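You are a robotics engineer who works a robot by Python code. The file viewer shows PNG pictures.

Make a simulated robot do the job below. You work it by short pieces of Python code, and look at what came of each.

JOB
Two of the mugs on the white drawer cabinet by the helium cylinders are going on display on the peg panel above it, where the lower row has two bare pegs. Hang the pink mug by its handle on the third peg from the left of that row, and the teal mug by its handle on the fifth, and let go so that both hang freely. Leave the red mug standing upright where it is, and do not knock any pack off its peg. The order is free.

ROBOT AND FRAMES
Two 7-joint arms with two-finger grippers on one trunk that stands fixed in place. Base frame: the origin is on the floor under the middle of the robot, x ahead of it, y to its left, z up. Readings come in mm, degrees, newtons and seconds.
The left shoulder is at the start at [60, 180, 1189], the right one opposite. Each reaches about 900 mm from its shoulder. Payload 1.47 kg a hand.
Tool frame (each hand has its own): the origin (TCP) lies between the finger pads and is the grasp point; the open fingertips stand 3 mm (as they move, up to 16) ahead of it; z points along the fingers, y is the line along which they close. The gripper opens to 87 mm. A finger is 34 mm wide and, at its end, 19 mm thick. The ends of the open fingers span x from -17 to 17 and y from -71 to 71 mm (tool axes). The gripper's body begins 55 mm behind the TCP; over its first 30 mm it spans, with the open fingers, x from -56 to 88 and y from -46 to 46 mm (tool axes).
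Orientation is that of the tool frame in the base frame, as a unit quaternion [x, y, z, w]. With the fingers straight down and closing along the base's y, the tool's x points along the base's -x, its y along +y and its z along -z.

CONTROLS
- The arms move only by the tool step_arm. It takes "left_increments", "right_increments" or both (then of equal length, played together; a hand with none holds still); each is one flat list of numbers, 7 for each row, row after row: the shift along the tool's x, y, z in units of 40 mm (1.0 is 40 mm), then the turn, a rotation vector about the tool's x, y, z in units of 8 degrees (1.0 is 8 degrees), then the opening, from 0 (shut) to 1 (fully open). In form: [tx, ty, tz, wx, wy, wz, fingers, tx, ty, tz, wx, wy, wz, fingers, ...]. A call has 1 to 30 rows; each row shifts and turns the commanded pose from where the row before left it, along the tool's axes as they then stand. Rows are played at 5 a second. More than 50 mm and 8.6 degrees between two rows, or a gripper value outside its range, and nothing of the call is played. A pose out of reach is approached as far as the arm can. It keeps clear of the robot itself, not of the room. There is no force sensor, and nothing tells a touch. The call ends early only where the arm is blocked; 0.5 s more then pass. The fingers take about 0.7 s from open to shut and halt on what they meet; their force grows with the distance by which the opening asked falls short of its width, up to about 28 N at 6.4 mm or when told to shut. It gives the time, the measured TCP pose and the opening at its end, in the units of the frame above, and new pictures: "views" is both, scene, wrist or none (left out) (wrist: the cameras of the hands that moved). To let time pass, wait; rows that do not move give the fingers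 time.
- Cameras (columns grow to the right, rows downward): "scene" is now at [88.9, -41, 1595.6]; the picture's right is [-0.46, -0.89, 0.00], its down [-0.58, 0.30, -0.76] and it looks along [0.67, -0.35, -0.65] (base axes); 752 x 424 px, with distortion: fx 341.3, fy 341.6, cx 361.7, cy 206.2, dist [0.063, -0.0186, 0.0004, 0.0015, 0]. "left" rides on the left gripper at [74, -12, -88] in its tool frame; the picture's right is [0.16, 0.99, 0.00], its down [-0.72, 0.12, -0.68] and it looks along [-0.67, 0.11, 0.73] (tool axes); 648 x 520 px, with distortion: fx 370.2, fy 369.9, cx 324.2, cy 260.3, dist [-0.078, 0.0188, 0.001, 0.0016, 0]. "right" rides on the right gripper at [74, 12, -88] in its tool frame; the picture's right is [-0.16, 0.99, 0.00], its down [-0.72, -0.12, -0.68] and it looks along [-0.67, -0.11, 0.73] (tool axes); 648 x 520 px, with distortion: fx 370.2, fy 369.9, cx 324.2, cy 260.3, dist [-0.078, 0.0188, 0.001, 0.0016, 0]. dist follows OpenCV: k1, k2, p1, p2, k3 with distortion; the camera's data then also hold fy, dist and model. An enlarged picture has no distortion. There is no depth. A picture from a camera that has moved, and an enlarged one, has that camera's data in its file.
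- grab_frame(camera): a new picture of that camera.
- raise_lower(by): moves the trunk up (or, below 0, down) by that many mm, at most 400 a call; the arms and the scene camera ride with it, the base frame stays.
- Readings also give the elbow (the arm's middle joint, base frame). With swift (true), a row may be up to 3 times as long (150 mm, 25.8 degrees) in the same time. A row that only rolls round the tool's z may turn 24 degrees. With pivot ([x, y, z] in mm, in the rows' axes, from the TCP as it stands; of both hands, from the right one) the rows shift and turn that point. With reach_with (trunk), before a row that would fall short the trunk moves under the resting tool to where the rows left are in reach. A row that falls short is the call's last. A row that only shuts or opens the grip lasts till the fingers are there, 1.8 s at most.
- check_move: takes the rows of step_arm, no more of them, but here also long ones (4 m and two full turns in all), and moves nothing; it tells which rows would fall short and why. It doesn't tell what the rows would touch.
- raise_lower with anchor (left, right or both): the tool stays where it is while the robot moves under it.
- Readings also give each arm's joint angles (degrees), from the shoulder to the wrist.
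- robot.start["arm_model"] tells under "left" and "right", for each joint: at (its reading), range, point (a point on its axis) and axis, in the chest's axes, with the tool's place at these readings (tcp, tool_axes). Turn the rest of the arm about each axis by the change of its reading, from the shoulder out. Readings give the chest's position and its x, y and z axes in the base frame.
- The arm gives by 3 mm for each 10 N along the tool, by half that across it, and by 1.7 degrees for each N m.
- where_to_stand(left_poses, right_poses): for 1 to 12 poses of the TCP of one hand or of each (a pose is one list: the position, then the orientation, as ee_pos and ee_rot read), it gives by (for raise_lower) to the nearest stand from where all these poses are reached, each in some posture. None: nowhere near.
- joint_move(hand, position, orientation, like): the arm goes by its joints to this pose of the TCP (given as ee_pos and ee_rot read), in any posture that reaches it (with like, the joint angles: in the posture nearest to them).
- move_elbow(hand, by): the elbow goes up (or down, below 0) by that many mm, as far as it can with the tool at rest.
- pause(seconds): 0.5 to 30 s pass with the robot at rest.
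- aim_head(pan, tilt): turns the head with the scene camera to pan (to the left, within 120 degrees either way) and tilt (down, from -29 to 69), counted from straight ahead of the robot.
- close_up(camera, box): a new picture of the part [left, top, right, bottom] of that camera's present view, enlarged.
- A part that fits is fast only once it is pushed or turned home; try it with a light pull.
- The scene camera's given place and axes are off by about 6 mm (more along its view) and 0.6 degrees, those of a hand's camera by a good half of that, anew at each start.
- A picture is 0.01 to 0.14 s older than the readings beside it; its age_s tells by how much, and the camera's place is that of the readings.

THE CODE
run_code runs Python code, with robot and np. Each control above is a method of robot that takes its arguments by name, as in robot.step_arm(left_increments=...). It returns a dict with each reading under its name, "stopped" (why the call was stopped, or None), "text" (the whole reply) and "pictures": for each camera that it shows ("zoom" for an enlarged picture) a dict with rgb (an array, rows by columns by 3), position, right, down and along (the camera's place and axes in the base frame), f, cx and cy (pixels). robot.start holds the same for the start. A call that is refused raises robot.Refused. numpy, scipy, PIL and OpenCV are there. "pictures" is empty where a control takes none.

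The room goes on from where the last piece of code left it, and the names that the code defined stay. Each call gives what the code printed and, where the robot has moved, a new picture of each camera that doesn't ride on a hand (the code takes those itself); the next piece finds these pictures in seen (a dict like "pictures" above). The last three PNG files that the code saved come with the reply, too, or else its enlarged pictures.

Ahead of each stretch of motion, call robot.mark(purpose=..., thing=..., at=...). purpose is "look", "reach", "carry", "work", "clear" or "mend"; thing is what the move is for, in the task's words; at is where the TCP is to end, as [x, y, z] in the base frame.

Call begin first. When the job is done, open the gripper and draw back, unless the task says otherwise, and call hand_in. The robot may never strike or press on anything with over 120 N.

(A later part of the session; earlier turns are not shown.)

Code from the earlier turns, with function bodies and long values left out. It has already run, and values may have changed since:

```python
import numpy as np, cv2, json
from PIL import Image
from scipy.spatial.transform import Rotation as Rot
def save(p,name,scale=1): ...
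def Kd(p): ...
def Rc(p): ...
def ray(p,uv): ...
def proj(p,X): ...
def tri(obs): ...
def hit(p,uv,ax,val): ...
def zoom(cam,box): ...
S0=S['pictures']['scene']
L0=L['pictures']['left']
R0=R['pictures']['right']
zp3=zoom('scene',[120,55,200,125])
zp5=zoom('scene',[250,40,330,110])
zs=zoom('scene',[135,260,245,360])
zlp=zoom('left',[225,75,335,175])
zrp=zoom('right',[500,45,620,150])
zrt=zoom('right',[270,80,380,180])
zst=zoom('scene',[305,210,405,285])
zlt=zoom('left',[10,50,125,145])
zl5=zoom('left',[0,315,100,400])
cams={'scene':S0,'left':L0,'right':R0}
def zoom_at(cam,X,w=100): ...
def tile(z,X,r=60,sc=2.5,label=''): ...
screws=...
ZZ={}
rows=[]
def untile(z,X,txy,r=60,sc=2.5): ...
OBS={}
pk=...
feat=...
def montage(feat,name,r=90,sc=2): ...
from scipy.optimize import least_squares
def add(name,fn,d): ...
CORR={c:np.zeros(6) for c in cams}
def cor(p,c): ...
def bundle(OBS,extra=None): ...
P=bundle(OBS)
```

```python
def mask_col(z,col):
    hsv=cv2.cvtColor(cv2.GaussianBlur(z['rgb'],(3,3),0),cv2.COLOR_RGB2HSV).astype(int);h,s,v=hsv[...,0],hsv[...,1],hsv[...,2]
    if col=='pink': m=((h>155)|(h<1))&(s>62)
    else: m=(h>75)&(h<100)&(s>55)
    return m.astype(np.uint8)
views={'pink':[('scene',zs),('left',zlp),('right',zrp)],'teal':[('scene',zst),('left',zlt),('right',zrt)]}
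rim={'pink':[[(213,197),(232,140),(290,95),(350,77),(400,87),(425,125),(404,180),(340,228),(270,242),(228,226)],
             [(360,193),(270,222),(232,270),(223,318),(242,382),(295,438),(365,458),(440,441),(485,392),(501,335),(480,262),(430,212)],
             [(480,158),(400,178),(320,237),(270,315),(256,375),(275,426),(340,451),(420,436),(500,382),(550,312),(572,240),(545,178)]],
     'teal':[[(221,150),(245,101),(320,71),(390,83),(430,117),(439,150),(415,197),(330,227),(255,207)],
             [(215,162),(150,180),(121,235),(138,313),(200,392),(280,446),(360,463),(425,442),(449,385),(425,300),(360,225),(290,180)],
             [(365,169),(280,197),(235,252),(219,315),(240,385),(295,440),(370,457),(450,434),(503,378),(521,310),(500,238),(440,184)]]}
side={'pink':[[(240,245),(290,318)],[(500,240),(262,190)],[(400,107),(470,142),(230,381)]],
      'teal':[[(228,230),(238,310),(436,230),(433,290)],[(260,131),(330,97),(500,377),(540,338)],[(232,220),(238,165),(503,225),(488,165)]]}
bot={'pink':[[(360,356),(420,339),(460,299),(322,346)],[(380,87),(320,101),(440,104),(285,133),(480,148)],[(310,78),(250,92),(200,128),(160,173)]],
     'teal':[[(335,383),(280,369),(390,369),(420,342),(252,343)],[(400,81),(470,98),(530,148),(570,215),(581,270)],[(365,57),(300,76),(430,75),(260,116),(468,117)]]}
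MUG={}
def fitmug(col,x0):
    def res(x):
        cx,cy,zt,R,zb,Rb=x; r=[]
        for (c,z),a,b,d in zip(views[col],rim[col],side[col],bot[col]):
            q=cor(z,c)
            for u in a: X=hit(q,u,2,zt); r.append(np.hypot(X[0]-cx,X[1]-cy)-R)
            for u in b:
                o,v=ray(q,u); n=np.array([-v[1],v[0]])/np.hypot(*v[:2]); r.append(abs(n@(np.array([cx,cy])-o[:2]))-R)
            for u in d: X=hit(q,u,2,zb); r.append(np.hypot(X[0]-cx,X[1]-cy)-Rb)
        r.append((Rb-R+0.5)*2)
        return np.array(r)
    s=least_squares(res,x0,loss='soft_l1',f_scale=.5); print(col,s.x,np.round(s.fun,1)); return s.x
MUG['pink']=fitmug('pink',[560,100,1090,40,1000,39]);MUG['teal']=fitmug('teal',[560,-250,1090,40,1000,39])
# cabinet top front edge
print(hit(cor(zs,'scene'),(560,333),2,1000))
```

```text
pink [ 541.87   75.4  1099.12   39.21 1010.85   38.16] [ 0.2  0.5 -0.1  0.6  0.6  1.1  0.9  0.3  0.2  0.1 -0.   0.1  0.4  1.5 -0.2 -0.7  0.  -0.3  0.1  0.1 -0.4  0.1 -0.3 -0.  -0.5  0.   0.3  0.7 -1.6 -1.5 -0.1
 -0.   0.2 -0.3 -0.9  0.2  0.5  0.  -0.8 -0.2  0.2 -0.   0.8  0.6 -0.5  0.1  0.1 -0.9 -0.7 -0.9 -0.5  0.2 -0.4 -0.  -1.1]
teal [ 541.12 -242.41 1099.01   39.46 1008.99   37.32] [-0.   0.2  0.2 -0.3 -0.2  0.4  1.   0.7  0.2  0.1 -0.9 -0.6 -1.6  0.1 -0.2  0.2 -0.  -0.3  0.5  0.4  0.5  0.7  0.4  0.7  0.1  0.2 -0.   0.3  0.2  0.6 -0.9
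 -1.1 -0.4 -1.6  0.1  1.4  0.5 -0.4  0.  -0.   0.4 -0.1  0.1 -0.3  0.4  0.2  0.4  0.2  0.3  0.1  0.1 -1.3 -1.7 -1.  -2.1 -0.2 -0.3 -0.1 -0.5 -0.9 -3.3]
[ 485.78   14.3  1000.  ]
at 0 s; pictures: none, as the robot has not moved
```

```python
def rect(q,O,ex,ey,rx,ry,s=5):
    xs=np.arange(rx[0],rx[1],1/s); ys=np.arange(ry[1],ry[0],-1/s)
    XX,YY=np.meshgrid(xs,ys); Pts=np.array(O)+XX.reshape(-1,1)*np.array(ex)+YY.reshape(-1,1)*np.array(ey)
    uv=proj(q,Pts).reshape(XX.shape+(2,)).astype(np.float32)
    t=cv2.remap(q['rgb'],uv[...,0],uv[...,1],cv2.INTER_LINEAR)
    for g in range(int(np.ceil(rx[0]/10))*10,int(rx[1]),10):
        x=int((g-rx[0])*s); t[:,x]=(t[:,x]*0.7+np.array([255,255,0])*.3).astype(np.uint8); cv2.putText(t,str(g),(x+1,12),0,0.35,(255,255,0),1)
    for g in range(int(np.ceil(ry[0]/10))*10+10,int(ry[1]),10):
        y=int((ry[1]-g)*s); t[y]=(t[y]*0.7+np.array([255,255,0])*.3).astype(np.uint8); cv2.putText(t,str(g),(1,y-1),0,0.35,(255,255,0),1)
    return t
# handle as a tube around a planar curve; fit to edge points
hp={'pink':[[(450,117),(485,110),(520,121),(536,158),(526,192),(500,222),(480,240),(448,162),(470,139),(500,141),(513,155),(504,180),(480,203)],
            [(240,178),(180,190),(130,210),(116,245),(130,283),(165,305),(210,314),(160,246),(190,232),(230,230),(180,258),(210,257)],
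            [(140,218),(100,241),(75,273),(69,305),(90,338),(150,353),(200,351),(112,288),(125,277),(145,276),(140,299),(190,301)]],
    'teal':[[(445,112),(470,108),(500,123),(512,155),(503,190),(475,232),(445,261),(448,150),(468,138),(485,148),(476,176),(450,211)],
            [(120,194),(80,207),(54,235),(65,268),(95,293),(125,301)],
            [(220,201),(170,226),(120,260),(102,300),(118,338),(160,355),(205,352),(150,297),(180,274),(210,259),(160,304),(185,300)]]}
from scipy.interpolate import CubicSpline
def hcurve(x,n=120):
    # x: yaw, tube r, then radial distances about a centre
    ang=np.radians(np.linspace(-100,100,9)); a=np.radians(np.linspace(-100,100,n))
    rr=CubicSpline(ang,x[2:11])(a)
    return 42+rr*np.cos(a), -42+rr*np.sin(a)
def hpts(col,x):
    cx,cy,zt=MUG[col][:3]; r,z=hcurve(x); y=np.radians(x[0])
    return np.c_[cx+r*np.cos(y),cy+r*np.sin(y),zt+z]
HND={}
for col in hp:
    rays=[ray(cor(z,c),u) for (c,z),us in zip(views[col],hp[col]) for u in us]
    def res(x):
        C=hpts(col,x); r=[np.linalg.norm(np.cross(C-o,v),axis=1).min()-x[1] for o,v in rays]
        return np.r_[r,np.diff(x[2:11],2)*0.04]
    s=least_squares(res,np.r_[-90,6,[27]*9],loss='soft_l1',f_scale=.5); HND[col]=s.x
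    print(col,s.x,np.round(s.fun,1)); print(np.c_[hcurve(s.x,17)].T)
rows=[]
for col in hp:
    cx,cy,zt=MUG[col][:3]; y=np.radians(HND[col][0]); row=[]
    for c,z in views[col]:
        t=rect(cor(z,c),[cx,cy,zt],[np.cos(y),np.sin(y),0],[0,0,1],(15,95),(-100,10),5)
        r,zz=hcurve(HND[col]); 
        for a,b in zip(r,zz): cv2.circle(t,(int((a-15)*5),int((10-b)*5)),1,(255,255,255),-1)
        row.append(t)
    rows.append(np.hstack(row))
Image.fromarray(np.vstack(rows)).save('b.png')
```

```text
pink [-90.59   6.24  40.62  30.06  27.32  25.4   27.44  29.8   32.12  30.34  19.62] [-0.4 -0.5 -0.2 -0.5 -0.2  0.2 -0.3 -0.  -0.5 -1.2 -2.4 -1.4 -0.3  1.4 -0.1  0.4 -1.3 -0.3  0.5  1.3 -0.3 -0.3  0.6  0.6  1.4  0.7  0.3 -1.3 -0.9  1.2  0.9
  0.9 -0.2  0.6  3.3 -0.   0.4  0.3  0.   0.2  0.  -0.  -0.2 -0.4]
[[ 34.95  43.47  49.78  55.09  59.56  62.69  65.02  67.47  69.44  69.95  69.01  66.71  62.65  56.8   49.85  43.15  38.59]
 [-82.   -75.69 -71.03 -67.15 -62.93 -57.88 -52.74 -47.65 -42.   -35.8  -29.4  -23.04 -17.39 -13.57 -12.69 -15.63 -22.68]]
teal [-89.94   6.36  43.95  31.72  28.52  27.26  27.74  29.61  30.44  29.88  13.93] [-0.6 -0.3 -0.3 -0.  -0.   0.4  0.1  0.  -1.1 -2.3 -0.8 -0.3  0.7  0.8  0.1 -0.4  0.1  0.2  0.  -0.3 -0.4 -1.2 -0.1  0.6  1.1  0.6  0.6  0.6 -0.1  0.6  0.4
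  0.1  0.1  0.1 -0.  -0.1 -0.6]
[[ 34.37  43.58  50.21  55.64  60.33  64.02  66.7   68.58  69.74  70.02  68.83  65.83  61.57  56.3   49.73  43.09  39.58]
 [-85.29 -78.11 -72.63 -68.2  -63.85 -58.89 -53.52 -47.89 -42.   -35.79 -29.49 -23.71 -18.68 -14.53 -13.14 -17.08 -28.28]]
at 0 s; pictures: b.png
```

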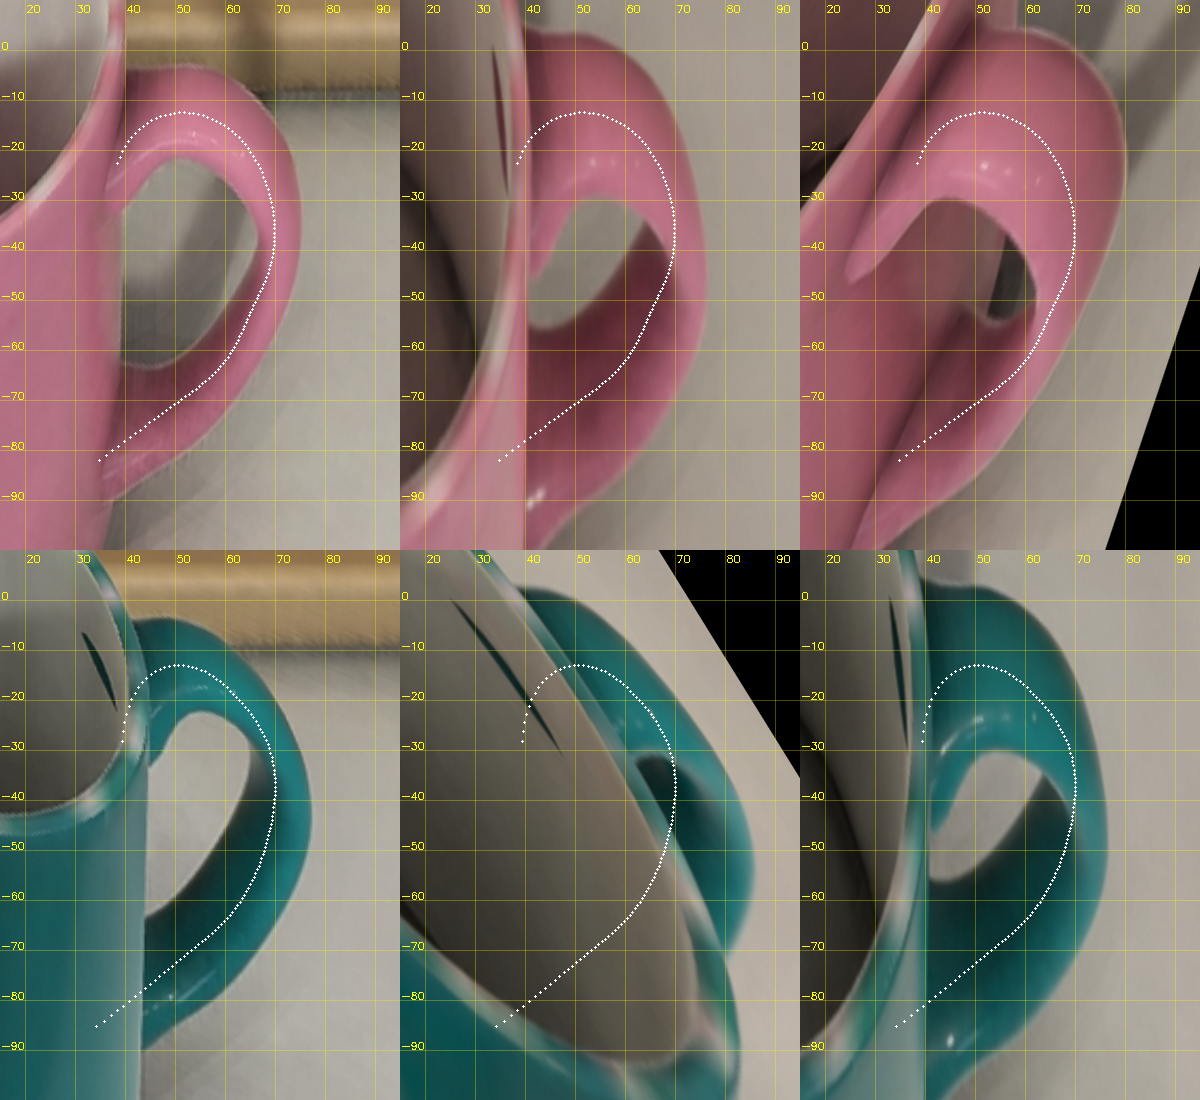

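```python
q5=cor(zp5,'scene');ql5=cor(zl5,'left');q3=cor(zp3,'scene');qs=cor(S0,'scene')
print('bend',tri([(ql5,(97,124)),(q5,(447,287))]))
print('plate top corner',tri([(ql5,(296,460)),(q5,(303,131))]),tri([(ql5,(190,455)),(q5,(368,120))]))
for u in [(38,121),(97,124),(180,242),(270,362)]: print('L',hit(ql5,u,1,-245.3))
for u in [(455,276),(447,287),(400,236),(347,183)]: print('S',hit(q5,u,1,-245.3))
print('p3 tip',hit(q3,(389,332),2,1341.5),hit(q3,(389,332),0,731.5))
print('p4 tip',hit(q5,(64,347),2,1341.5))
y3=hit(q3,(389,332),2,1341.5)[1]
for u in [(389,332),(396,342),(374,200)]: print(hit(q3,u,2,1330))
z=zoom('scene',[0,0,440,248]); save(z,'a.png',2); zall=z
Image.fromarray(np.hstack([cv2.resize(zp3['rgb'][130:380,290:460],None,fx=3.5,fy=3.5,interpolation=cv2.INTER_CUBIC),cv2.resize(zp5['rgb'][90:340,280:490],None,fx=3.5,fy=3.5,interpolation=cv2.INTER_CUBIC)])).save('b.png')
```

```text
bend (array([ 747.51, -247.35, 1331.27]), [array([-1.2,  1.1]), array([-0.2,  0.9])])
plate top corner (array([ 859.09, -234.92, 1351.66]), [array([-0.8,  0.9]), array([-0.1,  0.7])]) (array([ 859.86, -259.4 , 1351.82]), [array([-0.5,  0.6]), array([-0.1,  0.4])])
L [ 730.63 -245.3  1341.77]
L [ 744.95 -245.3  1332.54]
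L [ 790.15 -245.3  1333.68]
L [ 844.56 -245.3  1333.92]
S [ 730.4  -245.3  1341.48]
S [ 740.48 -245.3  1334.38]
S [ 787.95 -245.3  1335.63]
S [ 847.9  -245.3  1335.31]
p3 tip [ 730.55    2.64 1341.5 ] [ 731.5     2.71 1341.12]
p4 tip [ 731.15 -121.4  1341.5 ]
[ 759.51    4.82 1330.  ]
[ 751.27    3.44 1330.  ]
[ 870.95    2.66 1330.  ]
at 0 s; pictures: a.png, b.png
```

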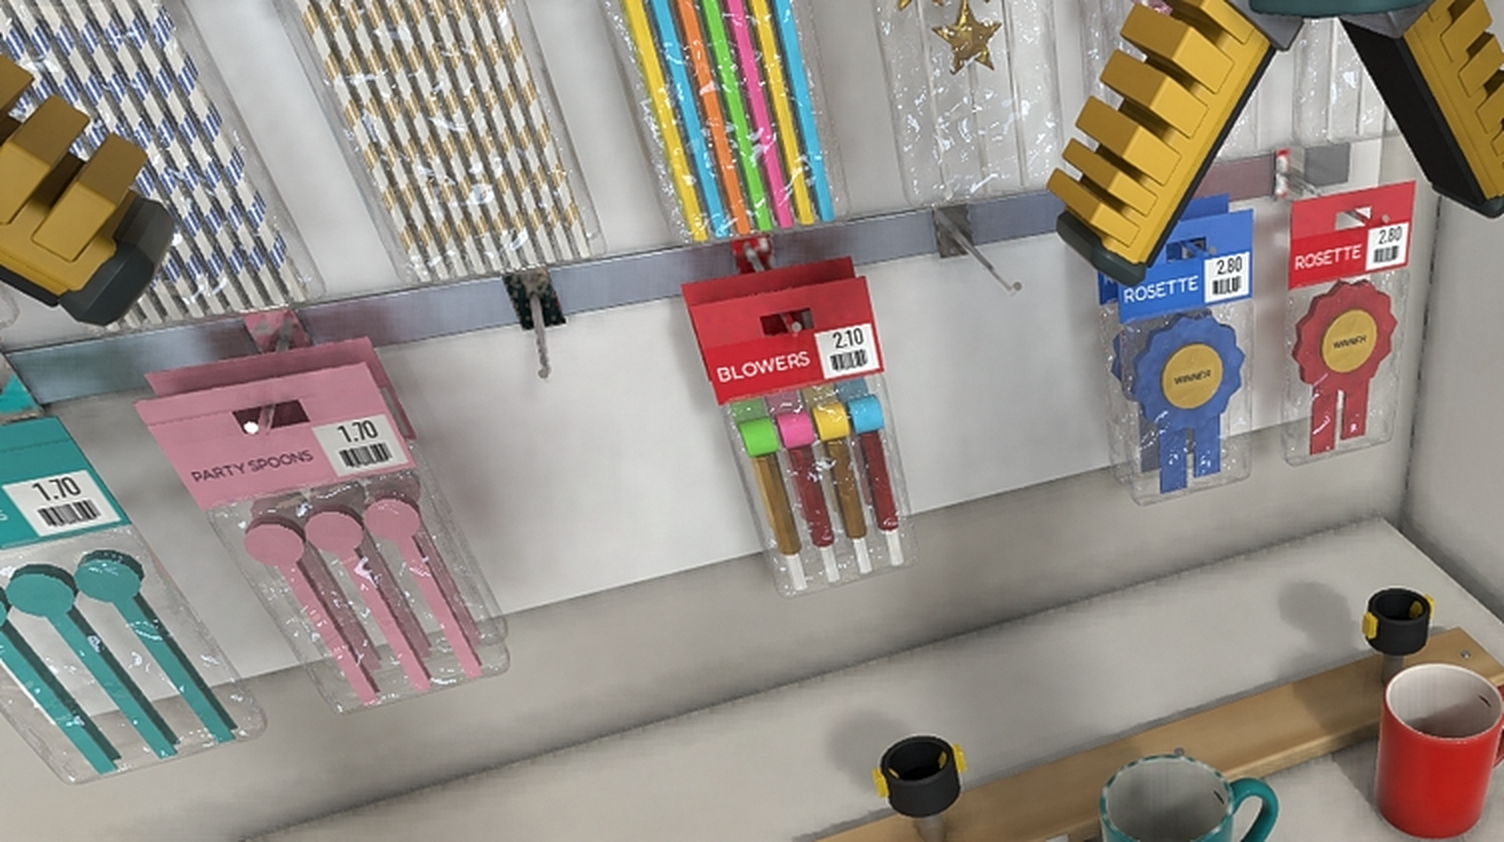

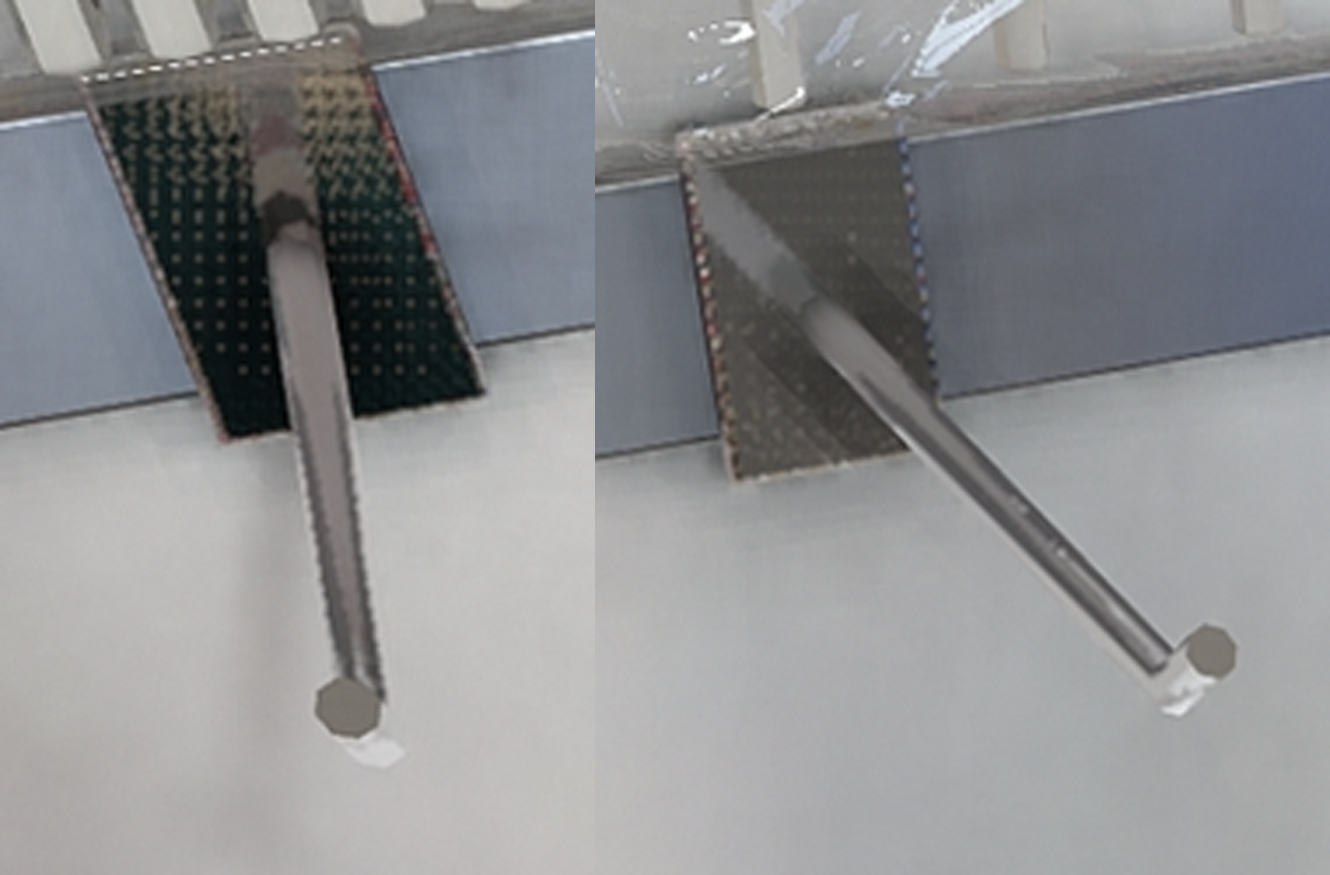

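```python
st=robot.start
def pose(r,h): return np.array(r[h+'_ee_pos'],float),Rot.from_quat(r[h+'_ee_rot']).as_matrix()
def intool(q,p,R):
    o=dict(q);o['position']=R.T@(np.array(q['position'])-p)
    for k in('right','down','along'):o[k]=R.T@np.array(q[k])
    return o
pR,RR=pose(st,'right');pL,RL=pose(st,'left')
tR=intool(cor(R0,'right'),pR,RR);tL=intool(cor(L0,'left'),pL,RL);tS=intool(cor(S0,'scene'),pR,RR)
for u in [(133,236),(170,296),(214,364),(514,183),(460,268),(408,351),(392,351),(56,272),(610,203),(82,445),(560,423)]:
    print(u,hit(tR,u,0,17),hit(tR,u,0,12))
zg=zoom('scene',[300,0,470,96]);save(zg,'a.png',2)
tg=intool(cor(zg,'scene'),pR,RR)
Image.fromarray(np.hstack([rect(tg,[17,0,0],[0,1,0],[0,0,-1],(-90,90),(-30,90),4),rect(tR,[17,0,0],[0,1,0],[0,0,-1],(-90,90),(-30,90),4)])).save('b.png')
print(robot.step_arm.__doc__)
```

```text
(133, 236) [ 17.   -51.45  -6.36] [ 12.   -57.25   0.93]
(170, 296) [ 17.   -31.   -32.53] [ 12.   -34.99 -27.56]
(214, 364) [ 17.   -15.89 -51.65] [ 12.   -18.55 -48.37]
(514, 183) [17.   55.2  -5.54] [12.   58.84  1.82]
(460, 268) [ 17.    33.51 -33.96] [ 12.    35.22 -29.12]
(408, 351) [ 17.    19.75 -52.49] [ 12.    20.24 -49.29]
(392, 351) [ 17.    17.01 -52.18] [ 12.    17.27 -48.95]
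(56, 272) [ 17.   -70.65 -18.24] [ 12.   -78.14 -12.  ]
(610, 203) [ 17.    72.78 -18.54] [ 12.    77.97 -12.33]
(82, 445) [ 17.   -37.   -65.88] [ 12.   -41.52 -63.86]
(560, 423) [ 17.    39.24 -67.07] [ 12.    41.46 -65.15]
None
at 0 s; pictures: a.png, b.png
```

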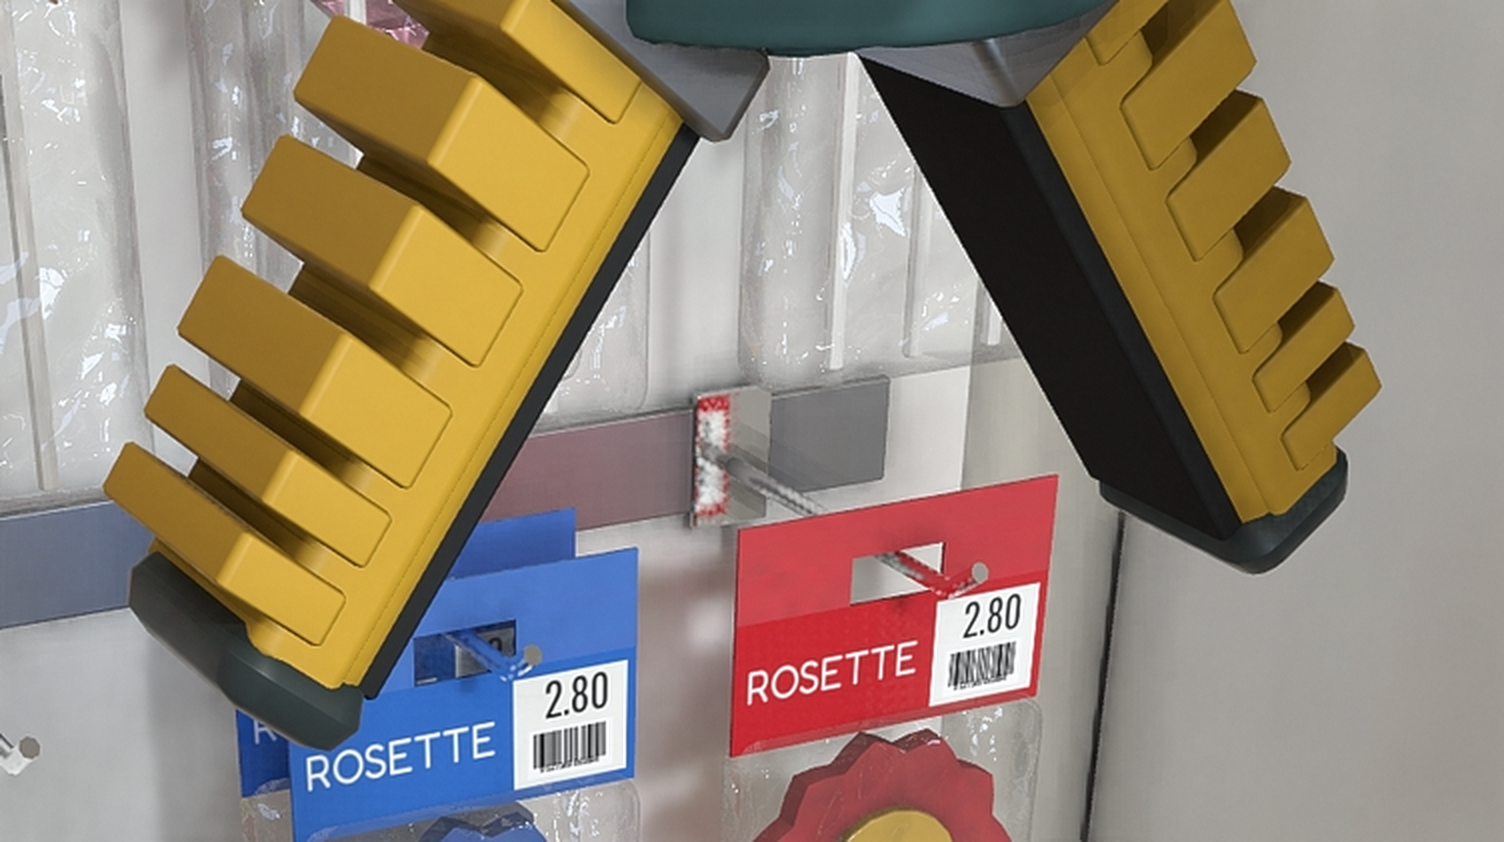

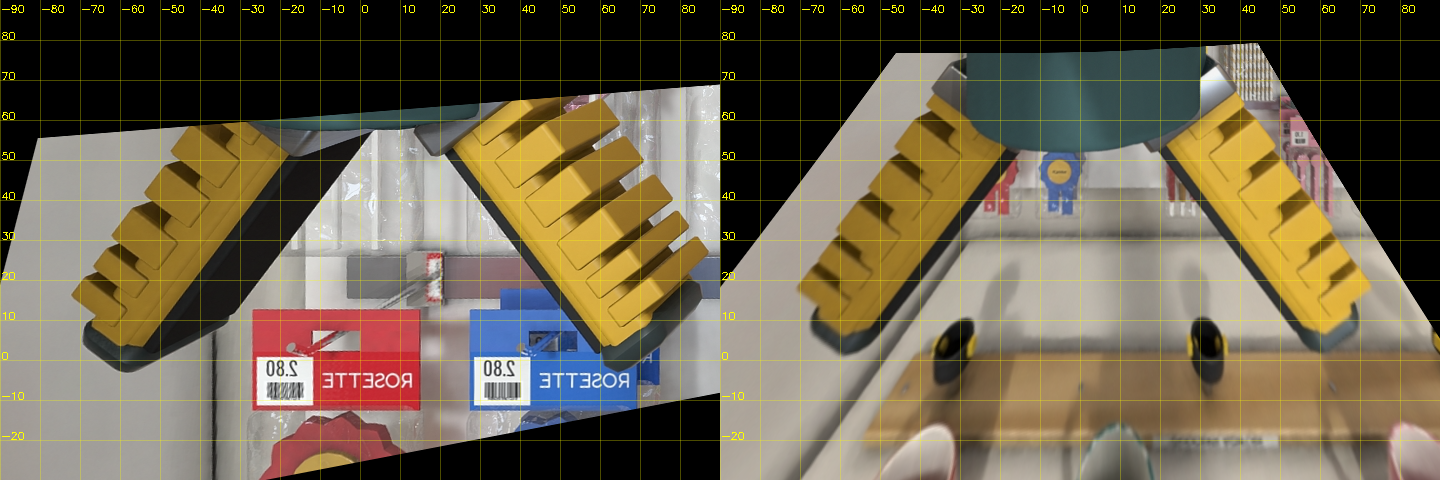

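```python
AM=st['arm_model']
def fk(h,q,chest=None):
    m=AM[h]; chest=np.array(st['chest position']) if chest is None else chest
    R=np.eye(3);t=np.zeros(3);pts=[]
    for i in range(7):
        a=np.array(m['axis'][i]);a=a/np.linalg.norm(a);p=np.array(m['point'][i])
        pts.append(R@p+t+chest)
        Ri=Rot.from_rotvec(a*np.radians(q[i]-m['at'][i])).as_matrix()
        t=R@(p-Ri@p)+t;R=R@Ri
    T=np.array(m['tool_axes']).T
    return R@np.array(m['tcp'])+t+chest,R@T,np.array(pts)
def ik(h,p,R,q0,chest=None,w=0.02):
    lo,hi=np.array(AM[h]['range']).T
    def res(q):
        P_,R_,_=fk(h,q,chest); return np.r_[P_-p,Rot.from_matrix(R_@R.T).as_rotvec()*200,(q-q0)*w]
    s=least_squares(res,np.clip(q0,lo+1,hi-1),bounds=(lo,hi)); return s.x,np.linalg.norm(s.fun[:6])
def mugR(psi,e):
    # columns: n,h,u of the mug (n = normal of handle plane toward the panel)
    ps,e=np.radians([psi,e])
    u=np.array([-np.sin(ps)*np.cos(e),np.cos(ps)*np.cos(e),np.sin(e)]);h=np.array([np.sin(ps)*np.sin(e),-np.cos(ps)*np.sin(e),np.cos(e)]);n=np.array([np.cos(ps),np.sin(ps),0])
    return n,h,u
def toolR(x,z): return np.c_[x,np.cross(z,x),z]
def interp(p0,R0_,p1,R1_,n):
    rv=Rot.from_matrix(R1_@R0_.T).as_rotvec()
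    return [(p0+(p1-p0)*t,Rot.from_rotvec(rv*t).as_matrix()@R0_) for t in np.linspace(0,1,n+1)[1:]]
def rows_from(p,R,poses,ops):
    out=[]
    if np.isscalar(ops): ops=[ops]*len(poses)
    for (p1,R1),o in zip(poses,ops):
        out+=list(R.T@(p1-p)/40)+list(np.degrees(Rot.from_matrix(R.T@R1).as_rotvec())/8)+[float(o)];p,R=p1,R1
    return [float(v) for v in out]
for hand,col,yp in(('left','pink',2.7),('left','teal',-246),('right','teal',-246)):
  for sgn in (1,-1):
    c=MUG[col];p0,R0_=pose(st,hand)
    n,h,u=mugR(0,90); pg=np.array([c[0],c[1],c[2]])-37.3*n-15*u;Rg=toolR(sgn*h,-u)
    n,h,u=mugR(35,20); pf=np.array([778,yp,1332])-37.3*n+21*u-52*h;Rf=toolR(sgn*h,-u)
    path=interp(p0,R0_,pg+[0,0,70],Rg,12)+[(pg,Rg),(pg+[0,0,50],Rg)]+interp(pg+[0,0,50],Rg,pf-[90,0,0],Rf,10)+[(pf-[45,0,0],Rf),(pf,Rf)]
    q=np.array(AM[hand]['at']);print(hand,col,sgn)
    for i,(p_,R_) in enumerate(path):
        q,err=ik(hand,p_,R_,q)
        if i in(12,18,23,25): print('  ',i,q,round(err,1),fk(hand,q)[2][3])
    print(robot.check_move(**{hand+'_increments':rows_from(p0,R0_,path,0.4)})['text'])
```

```text
left pink 1
   12 [-28.23  33.06 -15.22 109.7  -15.92  44.61 117.01] 0.0 [ 266.72  185.1  1490.4 ]
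   18 [-13.62  22.88  -2.35 102.41  16.    38.99 103.63] 0.0 [ 231.84  253.26 1503.26]
   23 [  9.93  26.02  24.84 101.55  66.16  22.97  70.34] 0.0 [ 250.53  304.1  1475.52]
   25 [ 1.11 37.83 14.09 79.42 53.53 30.55 84.94] 0.0 [ 312.5   267.76 1438.78]
every row is in reach
left pink -1
   12 [-14.94  32.2    1.62 109.7  -27.74  47.49 -53.03] 0.0 [ 278.19  223.95 1479.09]
   18 [  0.53  23.53  15.6  102.41   4.12  37.94 -66.85] 0.0 [ 238.92  282.38 1491.05]
   23 [ 27.12  32.41  49.28 101.56  36.5   14.01 -87.39] 0.0 [ 265.38  350.32 1439.5 ]
   25 [ 13.7   41.53  35.17  79.43  28.85  24.23 -79.49] 0.0 [ 322.29  306.38 1410.8 ]
every row is in reach
left teal 1
   12 [-49.43  63.1   -9.99  69.13  -6.13  62.33 137.31] 0.0 [ 287.31  -13.62 1399.43]
   18 [-40.43  46.68  -3.78  78.47   5.9   36.   137.22] 0.0 [ 283.14   81.89 1461.17]
   23 [-17.79  45.36  24.29  84.58  15.1    0.52 129.6 ] 0.0 [ 325.18  165.15 1440.3 ]
   25 [-19.09  57.21  20.88  59.46  13.19  14.76 128.85] 0.0 [ 363.13  126.57 1386.5 ]
every row is in reach
left teal -1
   12 [-35.92  63.61  14.78  69.13 -30.15  66.4  -28.97] 0.0 [ 331.91   29.29 1381.17]
   18 [-25.72  48.29  20.53  78.47 -23.36  37.81 -23.34] 0.0 [ 320.56  123.44 1439.06]
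   23 [-17.42  45.48  24.88  84.58 -17.79   0.53 -17.82] 0.0 [ 326.06  166.15 1439.43]
   25 [-13.24  59.82  34.33  59.46 -19.82  15.11 -27.5 ] 0.0 [ 377.02  143.97 1367.94]
every row is in reach
right teal 1
   12 [  1.47  23.92  -2.89 111.5  -26.52  46.3  -75.32] 0.0 [ 242.15 -293.65 1484.29]
   18 [-16.71  23.08  -5.79 102.43 -60.01  64.39 -64.36] 0.0 [ 231.09 -243.99 1505.26]
   23 [-25.56  28.51 -11.59  99.78 -93.94  70.97 -62.56] 0.0 [ 249.55 -205.16 1500.38]
   25 [-20.8   41.01 -10.76  77.48 -90.55  67.51 -72.6 ] 0.0 [ 312.21 -181.67 1453.76]
every row is in reach
right teal -1
   12 [ -5.81  24.3  -11.8  111.51 -21.7   44.99 100.59] 0.0 [ 243.52 -276.93 1489.43]
   18 [-24.87  23.71 -16.17 102.44 -56.46  61.38 113.56] 0.0 [ 227.56 -225.96 1510.32]
   23 [-33.79  29.74 -22.63  99.79 -90.53  66.48 117.63] 0.0 [ 243.52 -182.31 1505.05]
   25 [-26.77  42.12 -20.67  77.49 -85.28  63.09 107.23] 0.0 [ 307.62 -159.9  1457.41]
every row is in reach
at 0 s; pictures: scene
```

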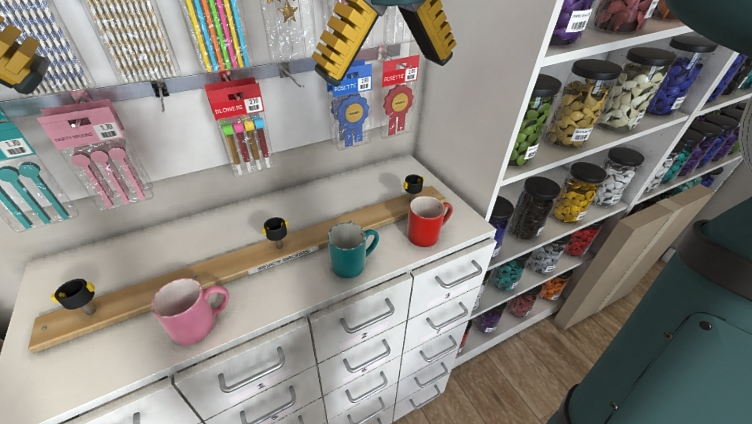

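```python
za=zoom('left',[0,400,120,520]); zb=zoom('right',[540,320,648,440]); zc=zoom('scene',[30,20,150,150])
save(za,'a.png');save(zb,'b.png');save(zc,'c.png')
qa=cor(zall,'scene')
for nm,u in [('pink card TR',(372,362)),('pink card BR',(414,462)),('pink bag BR',(509,665)),('blow TL',(692,305)),('blow TR',(866,276)),('blow bag BL',(780,592)),('ros L',(1114,285))]:
    print(nm,hit(qa,np.array(u)/2,0,768))
```

```text
pink card TR [ 768.     75.88 1347.61]
pink card BR [ 768.     78.92 1293.02]
pink bag BR [ 768.     81.66 1158.11]
blow TL [ 768.    -75.56 1348.42]
blow TR [ 768.   -169.56 1347.82]
blow bag BL [ 768.    -77.2  1159.89]
ros L [ 768.   -319.71 1316.14]
at 0 s; pictures: a.png, b.png, c.png
```

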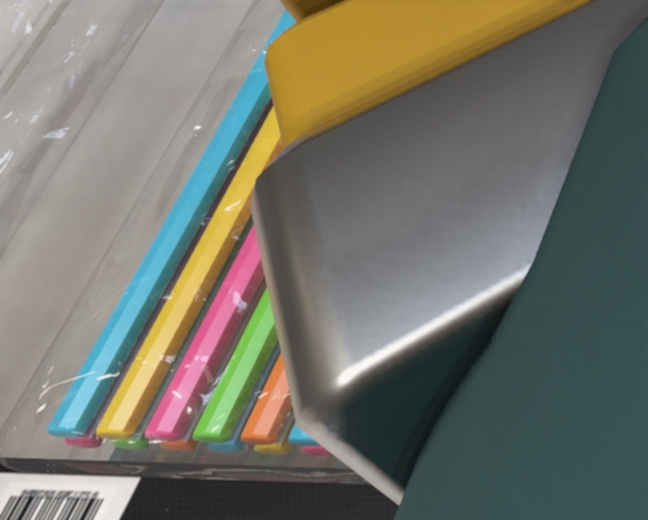

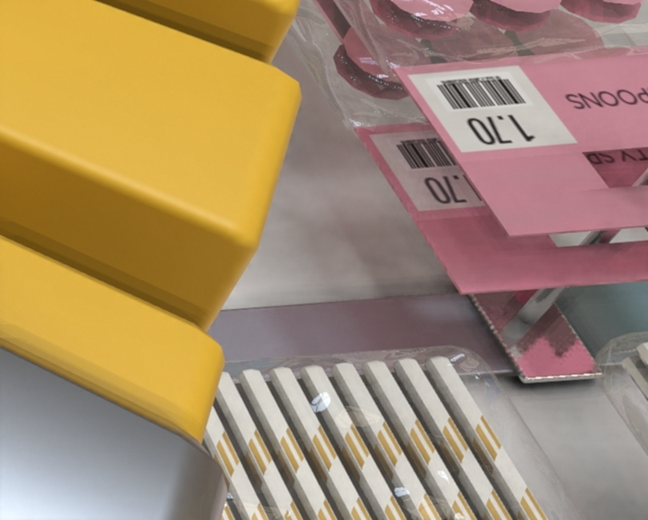

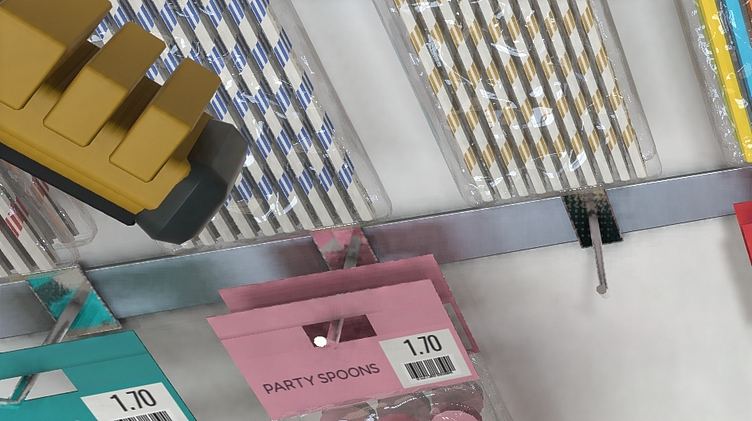

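```python
qb=cor(zb,'right');qc=cor(zc,'scene')
print('straw',tri([(qb,(440,358)),(q3,(182,171))]))
print('pink front TR',tri([(qb,(509,236)),(qc,(428,279))]),'back TR',tri([(qb,(458,293)),(qc,(433,254))]))
print('tip2',hit(qc,(320,341),2,1341.5))
# clearance of the peg in the handle hole, seen along x
hr,hz=hcurve(HND['teal'],200)
def hole_map(psi,e,tr=6.0):
    n,h,u=mugR(psi,e)
    C=hr[:,None]*h+hz[:,None]*u
    W=np.array([[39.5*(np.cos(a)*h+np.sin(a)*n)+t*u for a in np.linspace(-1.5,1.5,40)] for t in np.linspace(-92,0,60)]).reshape(-1,3)
    best=None;c0=52*h-38*u
    for dy in np.arange(-15,15,.5):
        for dz in np.arange(-12,12,.5):
            pt=c0[1:]+[dy,dz]
            d=min(np.linalg.norm(C[:,1:]-pt,axis=1).min()-tr,np.linalg.norm(W[:,1:]-pt,axis=1).min())
            if best is None or d>best[0]: best=(d,pt)
    # point of the handle plane on that line
    A=np.c_[h[1:],u[1:]];print(psi,e,'free radius',round(best[0],1),'at h,u',np.linalg.solve(A,best[1]))
for psi,e in((0,20),(25,20),(30,20),(35,20),(35,10),(35,30),(45,20)): hole_map(psi,e)
```

```text
straw (array([ 763.7 ,   38.8 , 1382.58]), [array([-0.4, -0.6]), array([-0.3, -0.5])])
pink front TR (array([ 771.13,   80.14, 1346.78]), [array([0.4, 0.5]), array([0.2, 0.3])]) back TR (array([ 804.51,   78.75, 1347.07]), [array([0.5, 0.7]), array([0.3, 0.4])])
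tip2 [ 730.76  126.43 1341.5 ]
0 20 free radius 11.9 at h,u [ 51.49 -42.44]
25 20 free radius 11.1 at h,u [ 51.35 -43.52]
30 20 free radius 10.6 at h,u [ 51.23 -43.2 ]
35 20 free radius 10.2 at h,u [ 51.06 -44.19]
35 10 free radius 10.8 at h,u [ 50.7  -45.05]
35 30 free radius 9.5 at h,u [ 52.1  -42.17]
45 20 free radius 8.5 at h,u [ 51.12 -44.34]
at 0 s; pictures: none, as the robot has not moved
```

```python
from scipy.interpolate import PchipInterpolator
cur=st
def smooth(way,vmax=42.,wmax=7.5,ease=2.0,blend=True):
    """way: list of (p,R) starting at the present pose. Gives row poses on a rounded path with soft start and stop."""
    P_=np.array([w[0] for w in way],float);R0_=way[0][1]
    d=[max(np.linalg.norm(P_[i+1]-P_[i])/vmax,np.degrees(Rot.from_matrix(way[i+1][1]@way[i][1].T).magnitude())/wmax,1e-3) for i in range(len(way)-1)]
    s=np.r_[0,np.cumsum(d)]
    V=np.array([Rot.from_matrix(w[1]@R0_.T).as_rotvec() for w in way])
    f=PchipInterpolator(s,np.c_[P_,V]) if len(way)>2 else (lambda t: np.c_[P_,V][0]+np.outer(np.atleast_1d(t)/s[-1],np.c_[P_,V][1]-np.c_[P_,V][0]))
    ss=np.linspace(0,s[-1],600);X=f(ss);Rs=Rot.from_rotvec(X[:,3:])
    dl=np.maximum(np.linalg.norm(np.diff(X[:,:3],axis=0),axis=1)/vmax,np.degrees((Rs[1:]*Rs[:-1].inv()).magnitude())/wmax)
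    l=np.r_[0,np.cumsum(dl)];N=max(int(np.ceil(l[-1]+ease)),2)
    t=np.arange(N)+.5;v=np.minimum(1,np.minimum(t,N-t)/max(ease,.5));c=np.cumsum(v)/v.sum()*l[-1]
    X=f(np.interp(c,l,ss))
    return [(x[:3],Rot.from_rotvec(x[3:]).as_matrix()@R0_) for x in X]
def go(way,op,hand='left',views='both',op0=None,check=True,**kw):
    global cur
    p,R=pose(cur,hand);ps=smooth([(p,R)]+way,**kw)
    ops=op if op0 is None else list(np.linspace(op0,op,len(ps)+1)[1:])
    rows=rows_from(p,R,ps,ops)
    if check:
        t=robot.check_move(**{hand+'_increments':rows})['text']
        if 'every row is in reach' not in t: print(t);return None
    cur=robot.step_arm(**{hand+'_increments':rows},views=views)
    p,R=pose(cur,hand)
    print(len(ps),'rows; stopped',cur['stopped'],'pos',p,'err',p-way[-1][0],np.degrees(Rot.from_matrix(R@way[-1][1].T).as_rotvec()),'open',cur[hand+'_opening'],'q',cur[hand+'_joint angles'],'elbow',cur[hand+'_elbow'],'chest',cur['chest position'])
    return cur
n,h,u=mugR(0,90);Rg=toolR(h,-u)
c=MUG['pink'];pg=np.array([c[0]-37.3,c[1],c[2]-15])
robot.mark(purpose='reach',thing='pink mug',at=[float(v) for v in pg])
p,R=pose(cur,'left')
r=go([(np.array([pg[0]-12,pg[1]+3,1260]),Rot.from_euler('z',68,degrees=True).as_matrix()@R),(pg+[0,0,65],Rg)],0.4,op0=1.0)
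L1=r['pictures']['left'];S1=r['pictures']['scene'];save(L1,'a.png',1.5)
```

```text
14 rows; stopped None pos [ 505.4   75.5 1147.6] err [ 0.83  0.1  -1.52] [-0.32 -0.   -0.08] open 35.8 q [-30.4, 27.6, -15.0, 106.1, -14.9, 53.9, 116.2] elbow [237.5, 197.8, 1510.1] chest [30.3, 1.2, 1188.2]
at 3 s; pictures: scene, a.png
```

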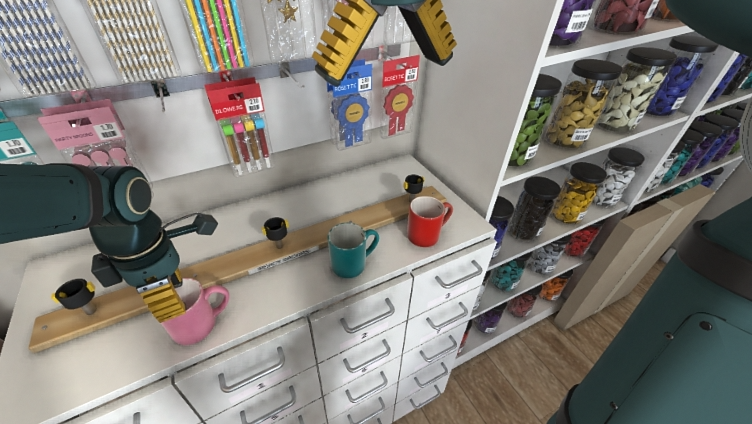

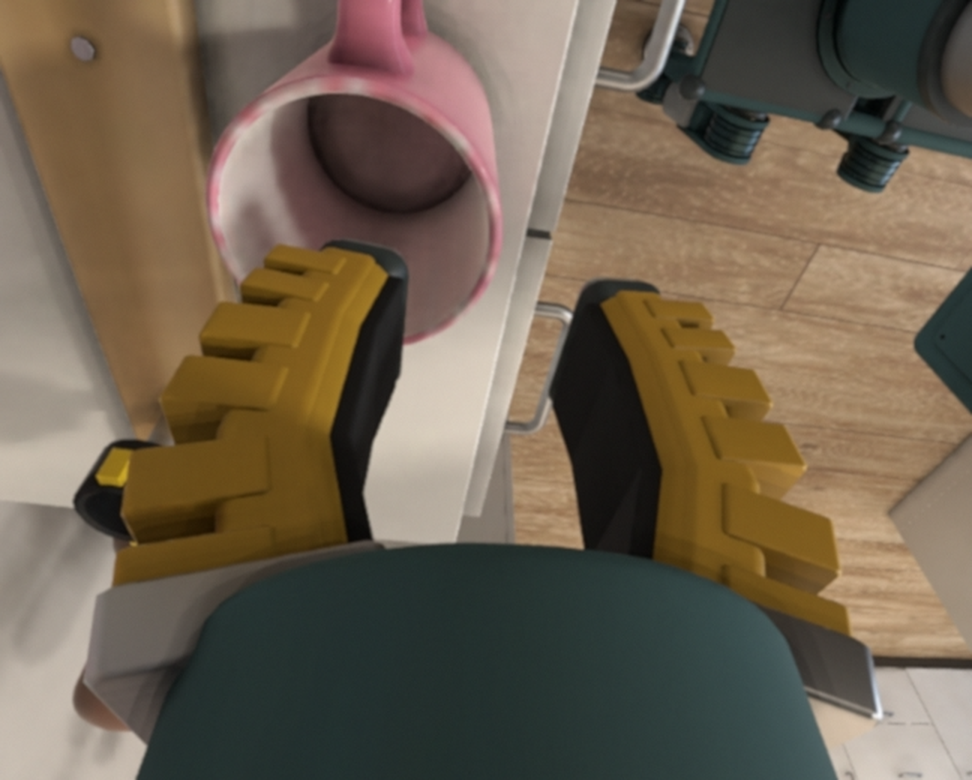

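```python
def mugmodel(O,n,h,u,R=39.3):
    a=np.linspace(0,2*np.pi,90)
    ring=lambda t,R:O+R*(np.cos(a)[:,None]*h+np.sin(a)[:,None]*n)+t*u
    return [ring(0,R),ring(-90,R-1),O+hr[::4,None]*h+hz[::4,None]*u]
def overlay(q,sets,sc=1.5,cols=((255,255,0),(0,255,255),(0,255,0),(255,0,0),(255,255,255))):
    t=cv2.resize(q['rgb'],None,fx=sc,fy=sc,interpolation=cv2.INTER_CUBIC)
    for i,s_ in enumerate(sets):
        for a,b in proj(q,s_):
            if abs(a)<5000 and abs(b)<5000: cv2.circle(t,(int(round((a+.5)*sc-.5)),int(round((b+.5)*sc-.5))),1,cols[i%len(cols)],-1)
    return t
zl1=zoom('left',[20,0,350,265])
O=np.array(MUG['pink'][:3])
Image.fromarray(overlay(cor(zl1,'left'),mugmodel(O,*mugR(0,90))+[P['s2'][None]],2)).save('a.png')
zs1=zoom('scene',[70,200,260,350]);save(zs1,'b.png',2)
zl1b=zoom('left',[300,0,420,200]);save(zl1b,'c.png',1)
print(proj(cor(zl1b,'left'),P['g4']))
```

```text
[[349.41 405.7 ]]
at 3 s; pictures: a.png, b.png, c.png
```

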